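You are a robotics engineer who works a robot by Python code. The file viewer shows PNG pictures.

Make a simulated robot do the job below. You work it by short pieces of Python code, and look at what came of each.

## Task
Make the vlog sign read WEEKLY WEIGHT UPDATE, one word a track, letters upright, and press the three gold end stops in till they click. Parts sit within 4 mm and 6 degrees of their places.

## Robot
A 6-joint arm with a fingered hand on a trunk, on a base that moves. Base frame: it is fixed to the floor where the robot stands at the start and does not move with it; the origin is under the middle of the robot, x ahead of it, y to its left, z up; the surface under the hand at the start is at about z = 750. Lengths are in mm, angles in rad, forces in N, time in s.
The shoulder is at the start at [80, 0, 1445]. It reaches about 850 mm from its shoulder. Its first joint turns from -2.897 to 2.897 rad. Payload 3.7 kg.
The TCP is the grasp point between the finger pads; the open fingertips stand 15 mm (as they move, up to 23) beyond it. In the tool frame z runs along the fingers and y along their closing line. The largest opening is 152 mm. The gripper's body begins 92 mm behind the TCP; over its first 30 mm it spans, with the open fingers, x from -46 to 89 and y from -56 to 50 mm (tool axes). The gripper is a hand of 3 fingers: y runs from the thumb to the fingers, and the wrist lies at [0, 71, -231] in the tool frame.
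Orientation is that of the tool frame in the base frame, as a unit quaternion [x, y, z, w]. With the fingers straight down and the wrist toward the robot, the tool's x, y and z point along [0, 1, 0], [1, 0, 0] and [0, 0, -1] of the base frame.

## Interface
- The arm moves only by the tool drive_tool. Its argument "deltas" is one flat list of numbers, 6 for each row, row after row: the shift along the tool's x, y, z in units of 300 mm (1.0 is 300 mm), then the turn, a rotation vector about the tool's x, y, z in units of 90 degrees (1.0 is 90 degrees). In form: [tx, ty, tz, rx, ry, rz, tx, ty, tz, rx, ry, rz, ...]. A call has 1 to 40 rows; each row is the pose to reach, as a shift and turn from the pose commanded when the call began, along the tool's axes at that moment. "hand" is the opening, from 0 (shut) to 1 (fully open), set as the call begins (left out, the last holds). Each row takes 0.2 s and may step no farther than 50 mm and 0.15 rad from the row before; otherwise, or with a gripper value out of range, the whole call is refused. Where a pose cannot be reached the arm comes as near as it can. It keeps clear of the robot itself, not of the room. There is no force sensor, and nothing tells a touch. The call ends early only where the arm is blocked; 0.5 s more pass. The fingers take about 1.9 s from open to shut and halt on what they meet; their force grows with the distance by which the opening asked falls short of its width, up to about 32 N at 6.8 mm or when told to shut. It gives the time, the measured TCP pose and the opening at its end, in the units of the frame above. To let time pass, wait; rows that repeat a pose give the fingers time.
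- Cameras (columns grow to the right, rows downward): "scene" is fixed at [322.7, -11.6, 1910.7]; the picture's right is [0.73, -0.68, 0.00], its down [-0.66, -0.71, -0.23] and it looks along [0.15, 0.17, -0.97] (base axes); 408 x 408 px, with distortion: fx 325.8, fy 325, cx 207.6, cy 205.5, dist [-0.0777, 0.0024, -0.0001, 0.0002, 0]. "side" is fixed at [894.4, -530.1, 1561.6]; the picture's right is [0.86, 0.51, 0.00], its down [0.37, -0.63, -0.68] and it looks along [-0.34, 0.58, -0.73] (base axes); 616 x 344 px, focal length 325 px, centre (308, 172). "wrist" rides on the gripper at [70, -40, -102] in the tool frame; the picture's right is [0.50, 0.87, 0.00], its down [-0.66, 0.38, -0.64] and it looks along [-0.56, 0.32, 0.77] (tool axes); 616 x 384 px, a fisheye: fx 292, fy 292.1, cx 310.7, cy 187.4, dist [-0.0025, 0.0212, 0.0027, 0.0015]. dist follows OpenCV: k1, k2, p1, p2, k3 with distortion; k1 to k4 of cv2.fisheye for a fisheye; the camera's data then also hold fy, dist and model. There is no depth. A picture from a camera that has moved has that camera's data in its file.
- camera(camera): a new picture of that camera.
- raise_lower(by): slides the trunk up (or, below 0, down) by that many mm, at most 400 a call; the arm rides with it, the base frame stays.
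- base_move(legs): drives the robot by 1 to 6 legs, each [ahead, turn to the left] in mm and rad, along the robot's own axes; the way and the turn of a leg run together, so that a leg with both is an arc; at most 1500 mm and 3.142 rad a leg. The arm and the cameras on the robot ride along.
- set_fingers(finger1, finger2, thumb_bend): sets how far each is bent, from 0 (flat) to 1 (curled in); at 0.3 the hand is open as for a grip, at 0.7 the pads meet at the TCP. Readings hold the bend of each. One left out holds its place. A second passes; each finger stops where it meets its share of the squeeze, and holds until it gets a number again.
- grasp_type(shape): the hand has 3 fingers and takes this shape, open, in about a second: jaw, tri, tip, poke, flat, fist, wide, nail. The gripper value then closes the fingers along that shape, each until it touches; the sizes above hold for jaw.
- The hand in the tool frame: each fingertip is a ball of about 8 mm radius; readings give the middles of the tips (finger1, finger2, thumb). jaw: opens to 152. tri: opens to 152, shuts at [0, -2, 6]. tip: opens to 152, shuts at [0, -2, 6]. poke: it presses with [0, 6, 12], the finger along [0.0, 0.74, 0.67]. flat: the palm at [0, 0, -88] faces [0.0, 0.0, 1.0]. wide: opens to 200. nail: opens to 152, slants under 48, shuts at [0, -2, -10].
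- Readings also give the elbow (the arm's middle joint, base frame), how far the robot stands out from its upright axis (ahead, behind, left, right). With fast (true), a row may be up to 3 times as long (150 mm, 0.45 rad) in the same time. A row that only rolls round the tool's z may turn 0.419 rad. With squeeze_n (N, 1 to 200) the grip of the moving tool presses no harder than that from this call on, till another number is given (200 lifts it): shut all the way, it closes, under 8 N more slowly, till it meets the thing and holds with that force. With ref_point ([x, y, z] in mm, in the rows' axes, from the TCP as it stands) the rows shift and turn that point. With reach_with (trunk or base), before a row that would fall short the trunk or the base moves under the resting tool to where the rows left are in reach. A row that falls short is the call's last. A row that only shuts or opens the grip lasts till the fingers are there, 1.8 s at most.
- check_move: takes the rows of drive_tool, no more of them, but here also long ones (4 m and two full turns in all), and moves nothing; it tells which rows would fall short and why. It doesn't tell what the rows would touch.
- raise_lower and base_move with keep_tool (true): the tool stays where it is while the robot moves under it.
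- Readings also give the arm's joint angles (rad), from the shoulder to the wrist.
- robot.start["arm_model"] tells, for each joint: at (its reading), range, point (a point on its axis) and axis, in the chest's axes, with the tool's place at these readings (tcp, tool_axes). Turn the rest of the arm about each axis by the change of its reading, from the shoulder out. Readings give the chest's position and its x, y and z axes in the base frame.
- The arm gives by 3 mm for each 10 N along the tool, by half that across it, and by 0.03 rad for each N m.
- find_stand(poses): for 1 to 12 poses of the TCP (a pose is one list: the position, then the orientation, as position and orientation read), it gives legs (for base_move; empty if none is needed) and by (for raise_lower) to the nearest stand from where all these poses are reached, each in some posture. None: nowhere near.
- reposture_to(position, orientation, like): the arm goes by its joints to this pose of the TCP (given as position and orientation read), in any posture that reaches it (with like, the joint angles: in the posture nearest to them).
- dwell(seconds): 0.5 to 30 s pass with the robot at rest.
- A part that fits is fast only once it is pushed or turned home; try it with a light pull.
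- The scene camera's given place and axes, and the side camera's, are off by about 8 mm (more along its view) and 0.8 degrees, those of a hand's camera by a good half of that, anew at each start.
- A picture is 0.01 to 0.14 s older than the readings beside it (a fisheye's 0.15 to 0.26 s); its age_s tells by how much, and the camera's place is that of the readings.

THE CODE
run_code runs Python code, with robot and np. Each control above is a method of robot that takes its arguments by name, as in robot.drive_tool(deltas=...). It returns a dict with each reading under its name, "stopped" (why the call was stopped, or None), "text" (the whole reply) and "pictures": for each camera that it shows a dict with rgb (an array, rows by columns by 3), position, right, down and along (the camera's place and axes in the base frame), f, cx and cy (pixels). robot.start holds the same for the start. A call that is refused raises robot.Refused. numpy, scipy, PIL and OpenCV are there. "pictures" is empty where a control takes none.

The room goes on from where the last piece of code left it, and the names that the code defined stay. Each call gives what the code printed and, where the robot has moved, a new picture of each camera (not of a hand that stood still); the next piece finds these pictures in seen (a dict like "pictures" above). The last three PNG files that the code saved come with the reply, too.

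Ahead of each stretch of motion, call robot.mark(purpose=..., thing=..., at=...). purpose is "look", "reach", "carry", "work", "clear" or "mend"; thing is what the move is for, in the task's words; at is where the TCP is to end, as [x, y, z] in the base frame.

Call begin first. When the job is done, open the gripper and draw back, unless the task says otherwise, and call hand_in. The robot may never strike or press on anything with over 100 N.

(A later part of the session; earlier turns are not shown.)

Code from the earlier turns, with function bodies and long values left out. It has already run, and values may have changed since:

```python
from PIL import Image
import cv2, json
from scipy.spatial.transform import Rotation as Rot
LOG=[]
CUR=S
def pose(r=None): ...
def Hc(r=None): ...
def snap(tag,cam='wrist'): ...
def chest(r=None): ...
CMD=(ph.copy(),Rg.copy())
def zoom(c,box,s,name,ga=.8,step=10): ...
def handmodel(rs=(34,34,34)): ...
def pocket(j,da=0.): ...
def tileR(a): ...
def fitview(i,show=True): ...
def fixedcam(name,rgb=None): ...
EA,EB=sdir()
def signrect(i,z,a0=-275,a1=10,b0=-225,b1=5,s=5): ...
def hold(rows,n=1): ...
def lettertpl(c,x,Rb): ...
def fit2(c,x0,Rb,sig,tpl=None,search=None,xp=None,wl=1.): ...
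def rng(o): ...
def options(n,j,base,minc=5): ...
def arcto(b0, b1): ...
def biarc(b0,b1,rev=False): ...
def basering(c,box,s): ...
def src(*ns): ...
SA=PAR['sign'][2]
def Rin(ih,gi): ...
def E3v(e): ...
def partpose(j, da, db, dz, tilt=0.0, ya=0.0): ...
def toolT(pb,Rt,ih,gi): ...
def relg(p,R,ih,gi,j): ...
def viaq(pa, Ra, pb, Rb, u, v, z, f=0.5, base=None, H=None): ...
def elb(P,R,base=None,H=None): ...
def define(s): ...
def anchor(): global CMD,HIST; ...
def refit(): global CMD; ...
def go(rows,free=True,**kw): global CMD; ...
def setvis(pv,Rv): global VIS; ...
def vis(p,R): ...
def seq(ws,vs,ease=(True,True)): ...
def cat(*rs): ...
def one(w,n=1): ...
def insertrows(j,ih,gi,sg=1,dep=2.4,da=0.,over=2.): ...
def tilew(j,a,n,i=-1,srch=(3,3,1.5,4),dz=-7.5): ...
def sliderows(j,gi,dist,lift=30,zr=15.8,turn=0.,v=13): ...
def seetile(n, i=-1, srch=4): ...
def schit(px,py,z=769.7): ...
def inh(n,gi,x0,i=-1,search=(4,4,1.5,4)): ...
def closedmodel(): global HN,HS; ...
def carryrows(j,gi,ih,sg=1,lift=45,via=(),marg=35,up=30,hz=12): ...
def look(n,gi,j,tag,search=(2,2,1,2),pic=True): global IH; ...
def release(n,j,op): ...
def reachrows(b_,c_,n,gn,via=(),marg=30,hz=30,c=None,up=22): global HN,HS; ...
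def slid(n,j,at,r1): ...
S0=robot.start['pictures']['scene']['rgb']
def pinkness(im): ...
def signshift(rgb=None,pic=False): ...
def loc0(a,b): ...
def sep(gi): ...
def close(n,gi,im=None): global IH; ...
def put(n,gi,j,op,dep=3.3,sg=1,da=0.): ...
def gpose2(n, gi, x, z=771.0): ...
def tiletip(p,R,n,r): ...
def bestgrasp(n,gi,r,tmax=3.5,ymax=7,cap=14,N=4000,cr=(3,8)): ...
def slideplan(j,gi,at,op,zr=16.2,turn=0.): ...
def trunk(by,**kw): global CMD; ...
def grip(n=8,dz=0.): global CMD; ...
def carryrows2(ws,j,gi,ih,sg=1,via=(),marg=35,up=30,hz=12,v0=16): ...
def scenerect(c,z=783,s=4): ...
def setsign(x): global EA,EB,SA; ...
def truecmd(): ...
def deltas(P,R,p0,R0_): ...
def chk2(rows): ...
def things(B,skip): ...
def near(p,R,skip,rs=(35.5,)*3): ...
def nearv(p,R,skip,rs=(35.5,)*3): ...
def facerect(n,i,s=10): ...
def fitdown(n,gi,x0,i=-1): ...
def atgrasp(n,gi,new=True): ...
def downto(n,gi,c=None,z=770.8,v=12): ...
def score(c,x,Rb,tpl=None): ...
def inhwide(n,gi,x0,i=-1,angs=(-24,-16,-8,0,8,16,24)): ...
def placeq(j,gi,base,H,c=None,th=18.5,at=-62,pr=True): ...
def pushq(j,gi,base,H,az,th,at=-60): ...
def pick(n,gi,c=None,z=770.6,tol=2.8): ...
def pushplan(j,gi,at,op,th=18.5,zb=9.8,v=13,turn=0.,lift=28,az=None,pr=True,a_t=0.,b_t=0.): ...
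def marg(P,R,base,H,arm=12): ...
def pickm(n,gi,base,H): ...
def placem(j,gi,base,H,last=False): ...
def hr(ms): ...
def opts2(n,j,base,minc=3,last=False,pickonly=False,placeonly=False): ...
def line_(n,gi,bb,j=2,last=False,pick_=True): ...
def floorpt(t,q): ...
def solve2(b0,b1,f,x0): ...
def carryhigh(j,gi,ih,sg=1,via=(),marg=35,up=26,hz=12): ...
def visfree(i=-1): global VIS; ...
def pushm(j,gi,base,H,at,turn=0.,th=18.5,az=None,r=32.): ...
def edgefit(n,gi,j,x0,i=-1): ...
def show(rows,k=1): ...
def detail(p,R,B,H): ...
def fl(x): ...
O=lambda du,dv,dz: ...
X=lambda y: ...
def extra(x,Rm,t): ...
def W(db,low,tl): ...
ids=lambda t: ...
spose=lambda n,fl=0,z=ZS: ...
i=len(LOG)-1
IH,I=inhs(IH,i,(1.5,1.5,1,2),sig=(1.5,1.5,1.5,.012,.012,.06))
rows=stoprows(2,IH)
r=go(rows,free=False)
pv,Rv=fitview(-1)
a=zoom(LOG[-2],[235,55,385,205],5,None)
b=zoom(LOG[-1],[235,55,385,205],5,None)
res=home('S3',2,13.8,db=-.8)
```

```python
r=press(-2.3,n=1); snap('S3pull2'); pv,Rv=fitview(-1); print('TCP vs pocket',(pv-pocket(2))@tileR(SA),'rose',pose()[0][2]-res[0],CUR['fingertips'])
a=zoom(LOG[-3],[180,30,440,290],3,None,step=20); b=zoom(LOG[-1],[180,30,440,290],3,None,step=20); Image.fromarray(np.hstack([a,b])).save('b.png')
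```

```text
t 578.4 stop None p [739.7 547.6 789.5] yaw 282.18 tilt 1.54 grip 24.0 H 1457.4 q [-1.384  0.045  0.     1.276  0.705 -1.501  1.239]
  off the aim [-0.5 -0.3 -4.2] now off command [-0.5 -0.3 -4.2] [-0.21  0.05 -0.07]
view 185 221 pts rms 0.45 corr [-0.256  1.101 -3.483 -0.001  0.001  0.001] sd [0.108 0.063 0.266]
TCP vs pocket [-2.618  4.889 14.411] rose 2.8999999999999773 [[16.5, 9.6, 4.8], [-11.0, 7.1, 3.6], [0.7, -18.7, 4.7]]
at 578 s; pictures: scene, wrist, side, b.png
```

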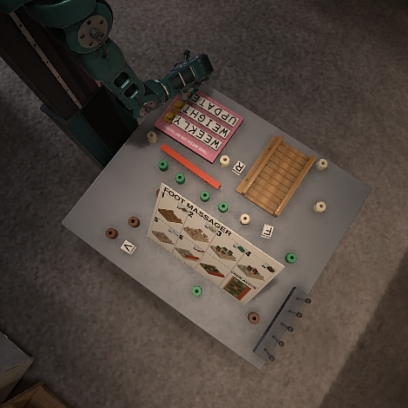

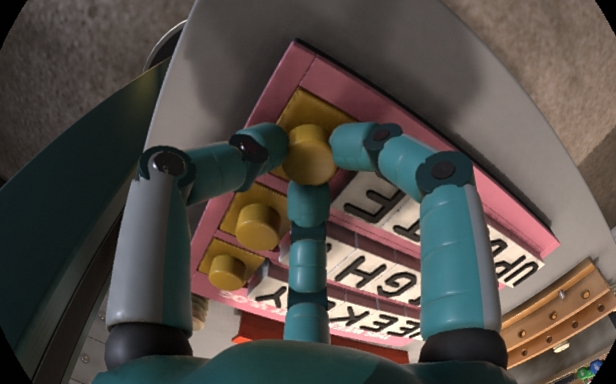

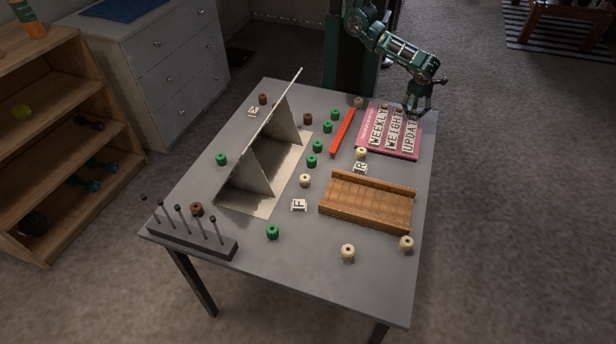

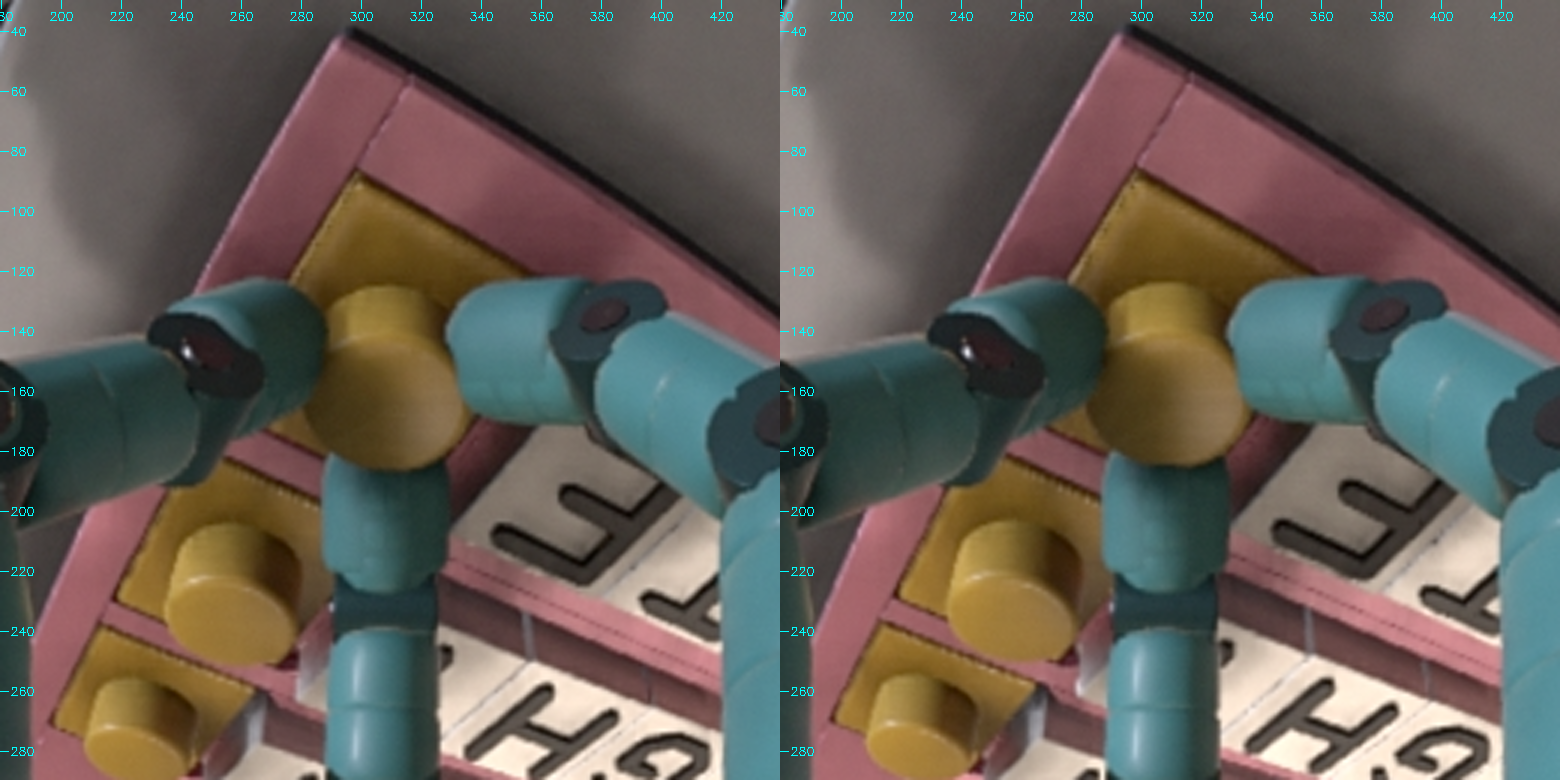

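```python
r=press(5.4,n=2)
top=CMD[0]+[0,0,135]
robot.mark(purpose='clear',thing='gold end stop',at=[float(x) for x in top])
r=go(one(CMD,1),free=False,hand=33.5/152,squeeze_n=200); print(r['fingertips'])
HS,HN=handmodel((30,30,30)); b_=(CMD[0]+EA*1.5-EB*2+[0,0,5],CMD[1]); c_=(b_[0]+[0,0,38],CMD[1])
Rl=Rot.from_rotvec(np.cross([0,0,1.],EA)*np.radians(0)).as_matrix()@CMD[1]
for dz in (60,90,120,150): print(dz,marg(CMD[0]+[0,0,dz],CMD[1],chest(),Hc())[0])
```

```text
t 579.1 stop None p [740.4 548.8 786.9] yaw 282.19 tilt 1.70 grip 23.8 H 1457.8 q [-1.382  0.051  0.     1.257  0.707 -1.489  1.229]
  off the aim [ 0.2  0.9 -1.4] now off command [ 0.2  0.9 -1.4] [-0.08 -0.05 -0.07]
t 580.4 stop None p [740.2 548.7 786.8] yaw 282.18 tilt 1.54 grip 32.7 H 1457.7 q [-1.384  0.051  0.     1.257  0.707 -1.491  1.23 ]
  off the aim [ 0.   0.8 -1.5] now off command [ 0.   0.8 -1.5] [-0.21  0.05 -0.07]
[[20.7, 11.2, 5.0], [-14.9, 9.5, 3.2], [0.1, -22.0, 4.4]]
60 0.3279582247591746
90 0.24098218276813488
120 0.1564434766770313
150 0.07382086027669787
at 580 s; pictures: scene, wrist, side
```

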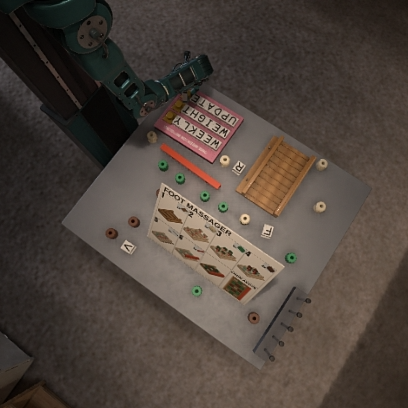

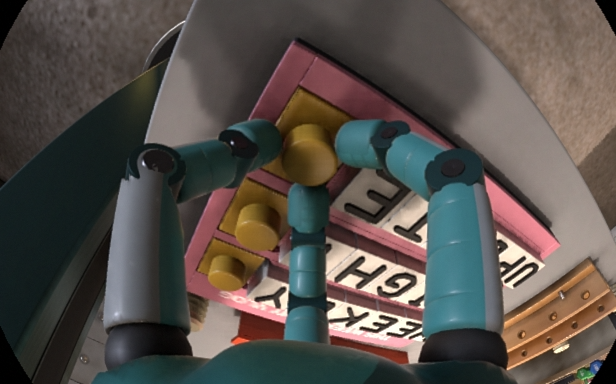

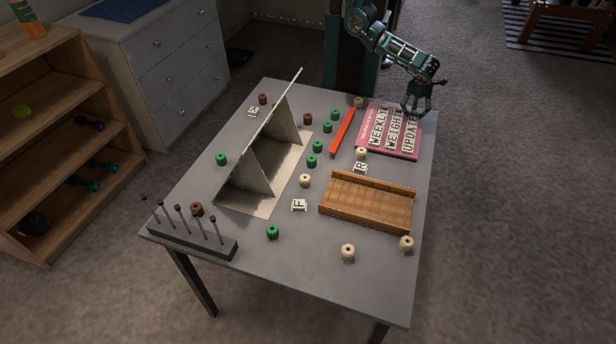

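```python
b_=(CMD[0]+EA*1.-EB*1.2+[0,0,6],CMD[1]); c_=(b_[0]+[0,0,42],CMD[1]); e_=(c_[0]+[0,0,85]-EB*20,CMD[1])
print(marg(e_[0],e_[1],chest(),Hc())[0])
r=go(seq([CMD,b_,c_],[5,16],ease=(True,False)),free=False); print(r['fingertips'])
HS,HN=handmodel((84,84,84)); rows=hold(seq([CMD,e_],[30],ease=(False,True))); pathclr(rows,False); assert chk2(rows)
r=go(rows,hand=1.)
snap('final'); i=len(LOG)-1; x=signshift(); setsign(x); pv,Rv=fitview(i)
Image.fromarray(signrect(i,783.3,s=4)).save('a.png')
cs=snap('final','scene'); Image.fromarray(scenerect(fixedcam('scene',cs['rgb']),s=3)).save('b.png')
Image.fromarray(cv2.resize(np.hstack([S0,cs['rgb']]),None,fx=2,fy=2,interpolation=cv2.INTER_CUBIC)).save('c.png')
```

```text
0.1388304859193894
t 581.9 stop None p [739.5 549.2 835.5] yaw 282.18 tilt 1.54 grip 32.7 H 1457.7 q [-1.384  0.005  0.     1.501  0.705 -1.642  1.36 ]
  off the aim [-1.6  0.1 -0.8] now off command [-1.6  0.1 -0.8] [-0.21  0.05 -0.07]
[[21.0, 11.0, 7.3], [-21.0, 12.5, 6.0], [0.0, -23.9, 6.1]]
   ok lim 0.14 
5 rows: every row is in reach
t 583.4 stop None p [759.4 553.5 920.8] yaw 282.18 tilt 1.54 grip 144.9 H 1457.7 q [-1.398  0.056  0.     1.766  0.745 -1.869  1.583]
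  off the aim [-1.3  0.2 -0.5] now off command [-1.   0.1 -0.3] [-0.18  0.05 -0.09]
sign shift since start: along -7.2 across 3.4 turn 0.71 deg
view 186 364 pts rms 0.19 corr [ 1.267 -1.852 -2.714 -0.001  0.004 -0.002] sd [0.313 0.31  0.573]
at 583 s; pictures: scene, wrist, side, a.png, b.png, c.png
```

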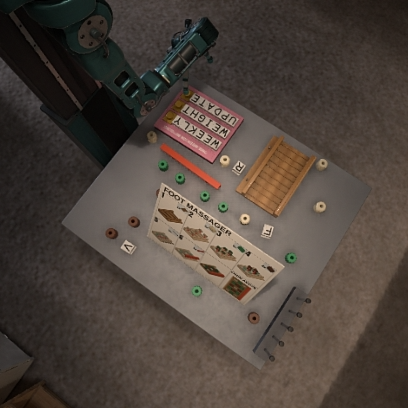

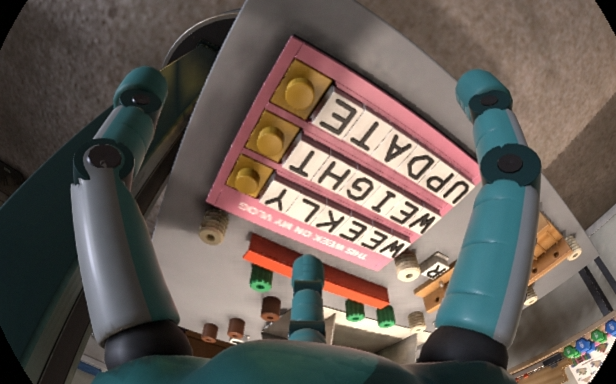

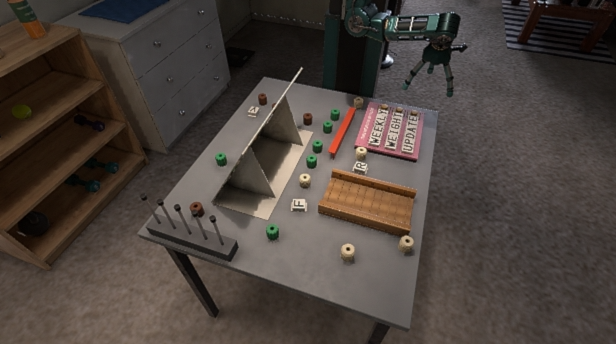

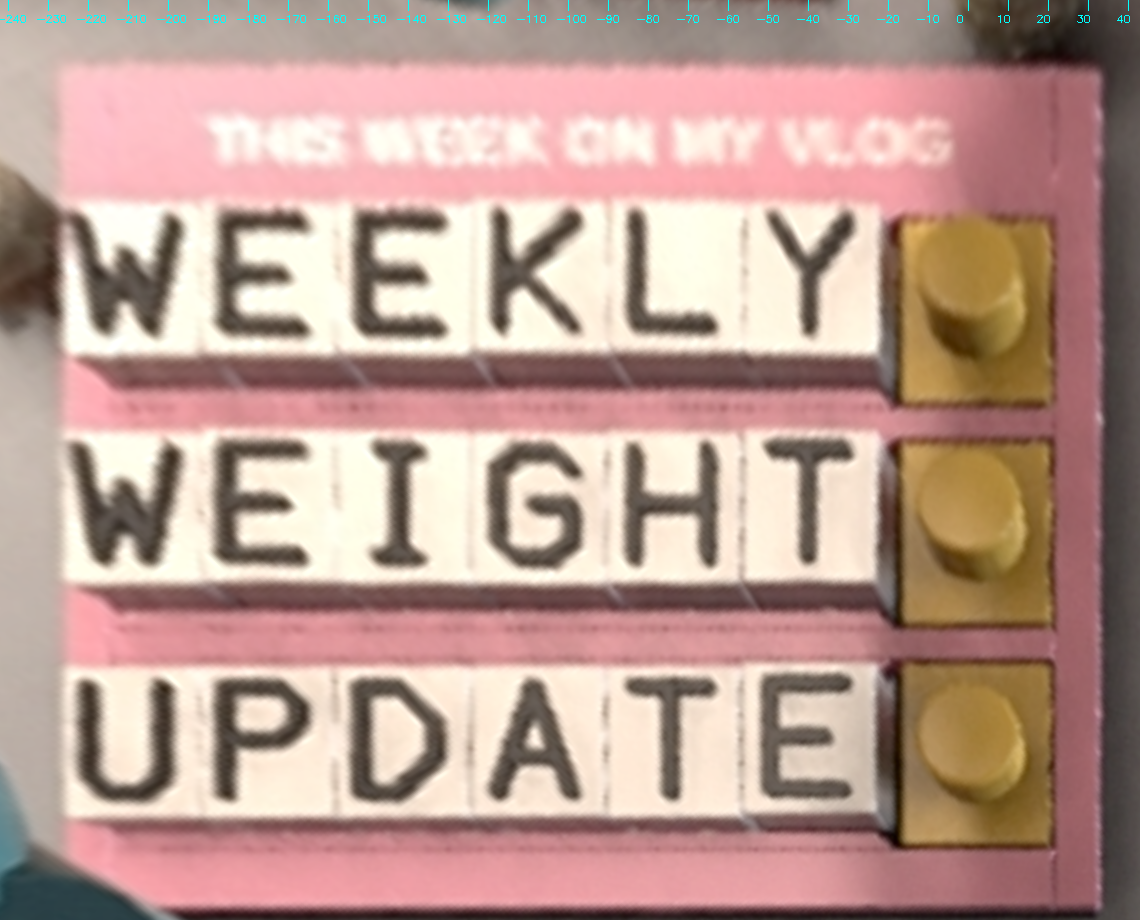

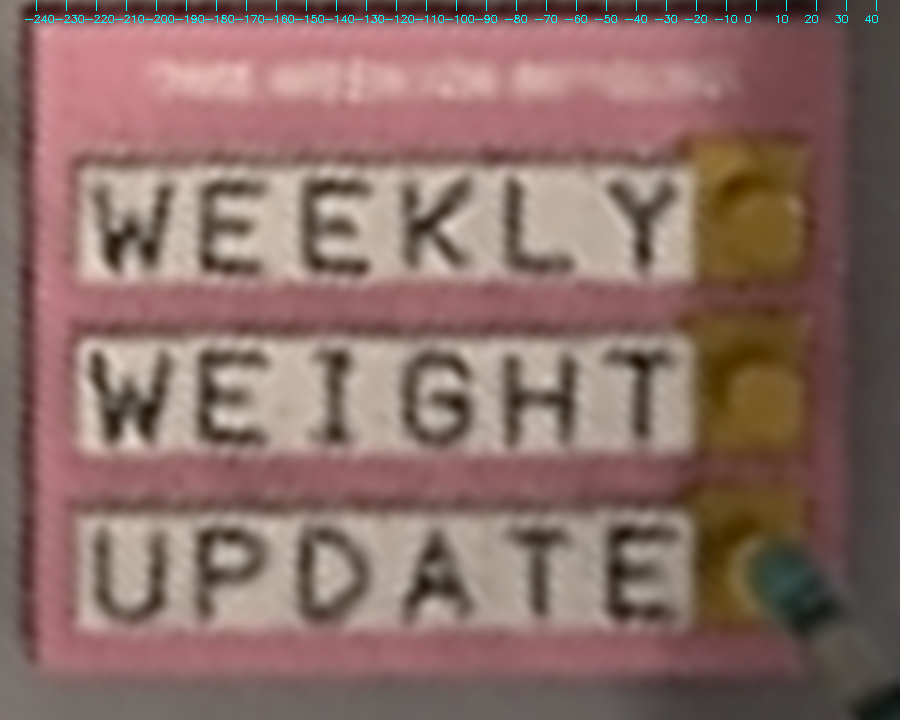

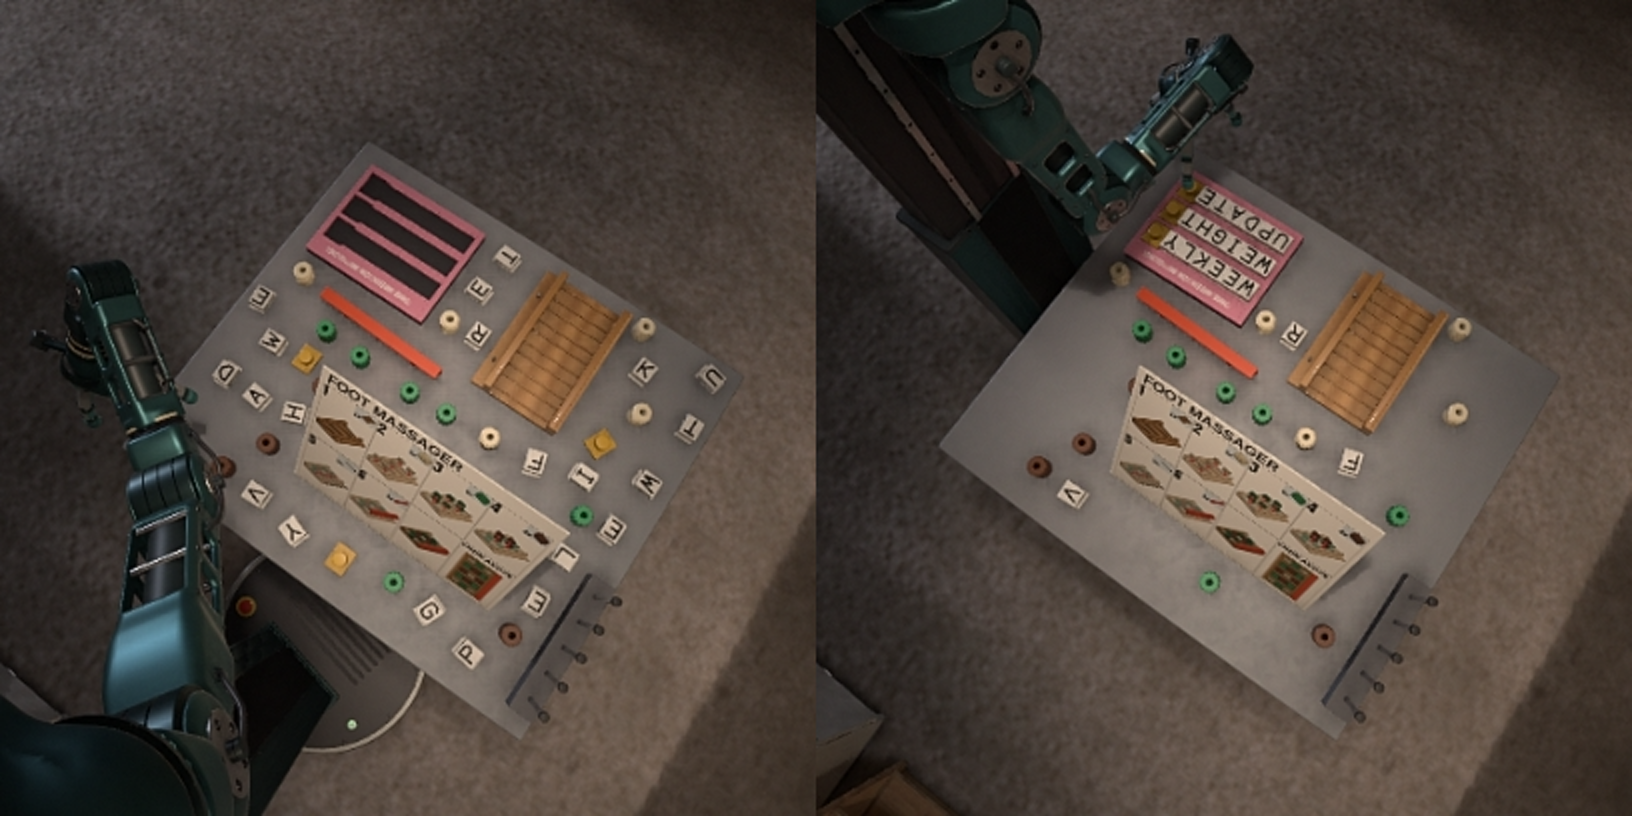

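Request:
hand_in()

```text
Handed in.
```

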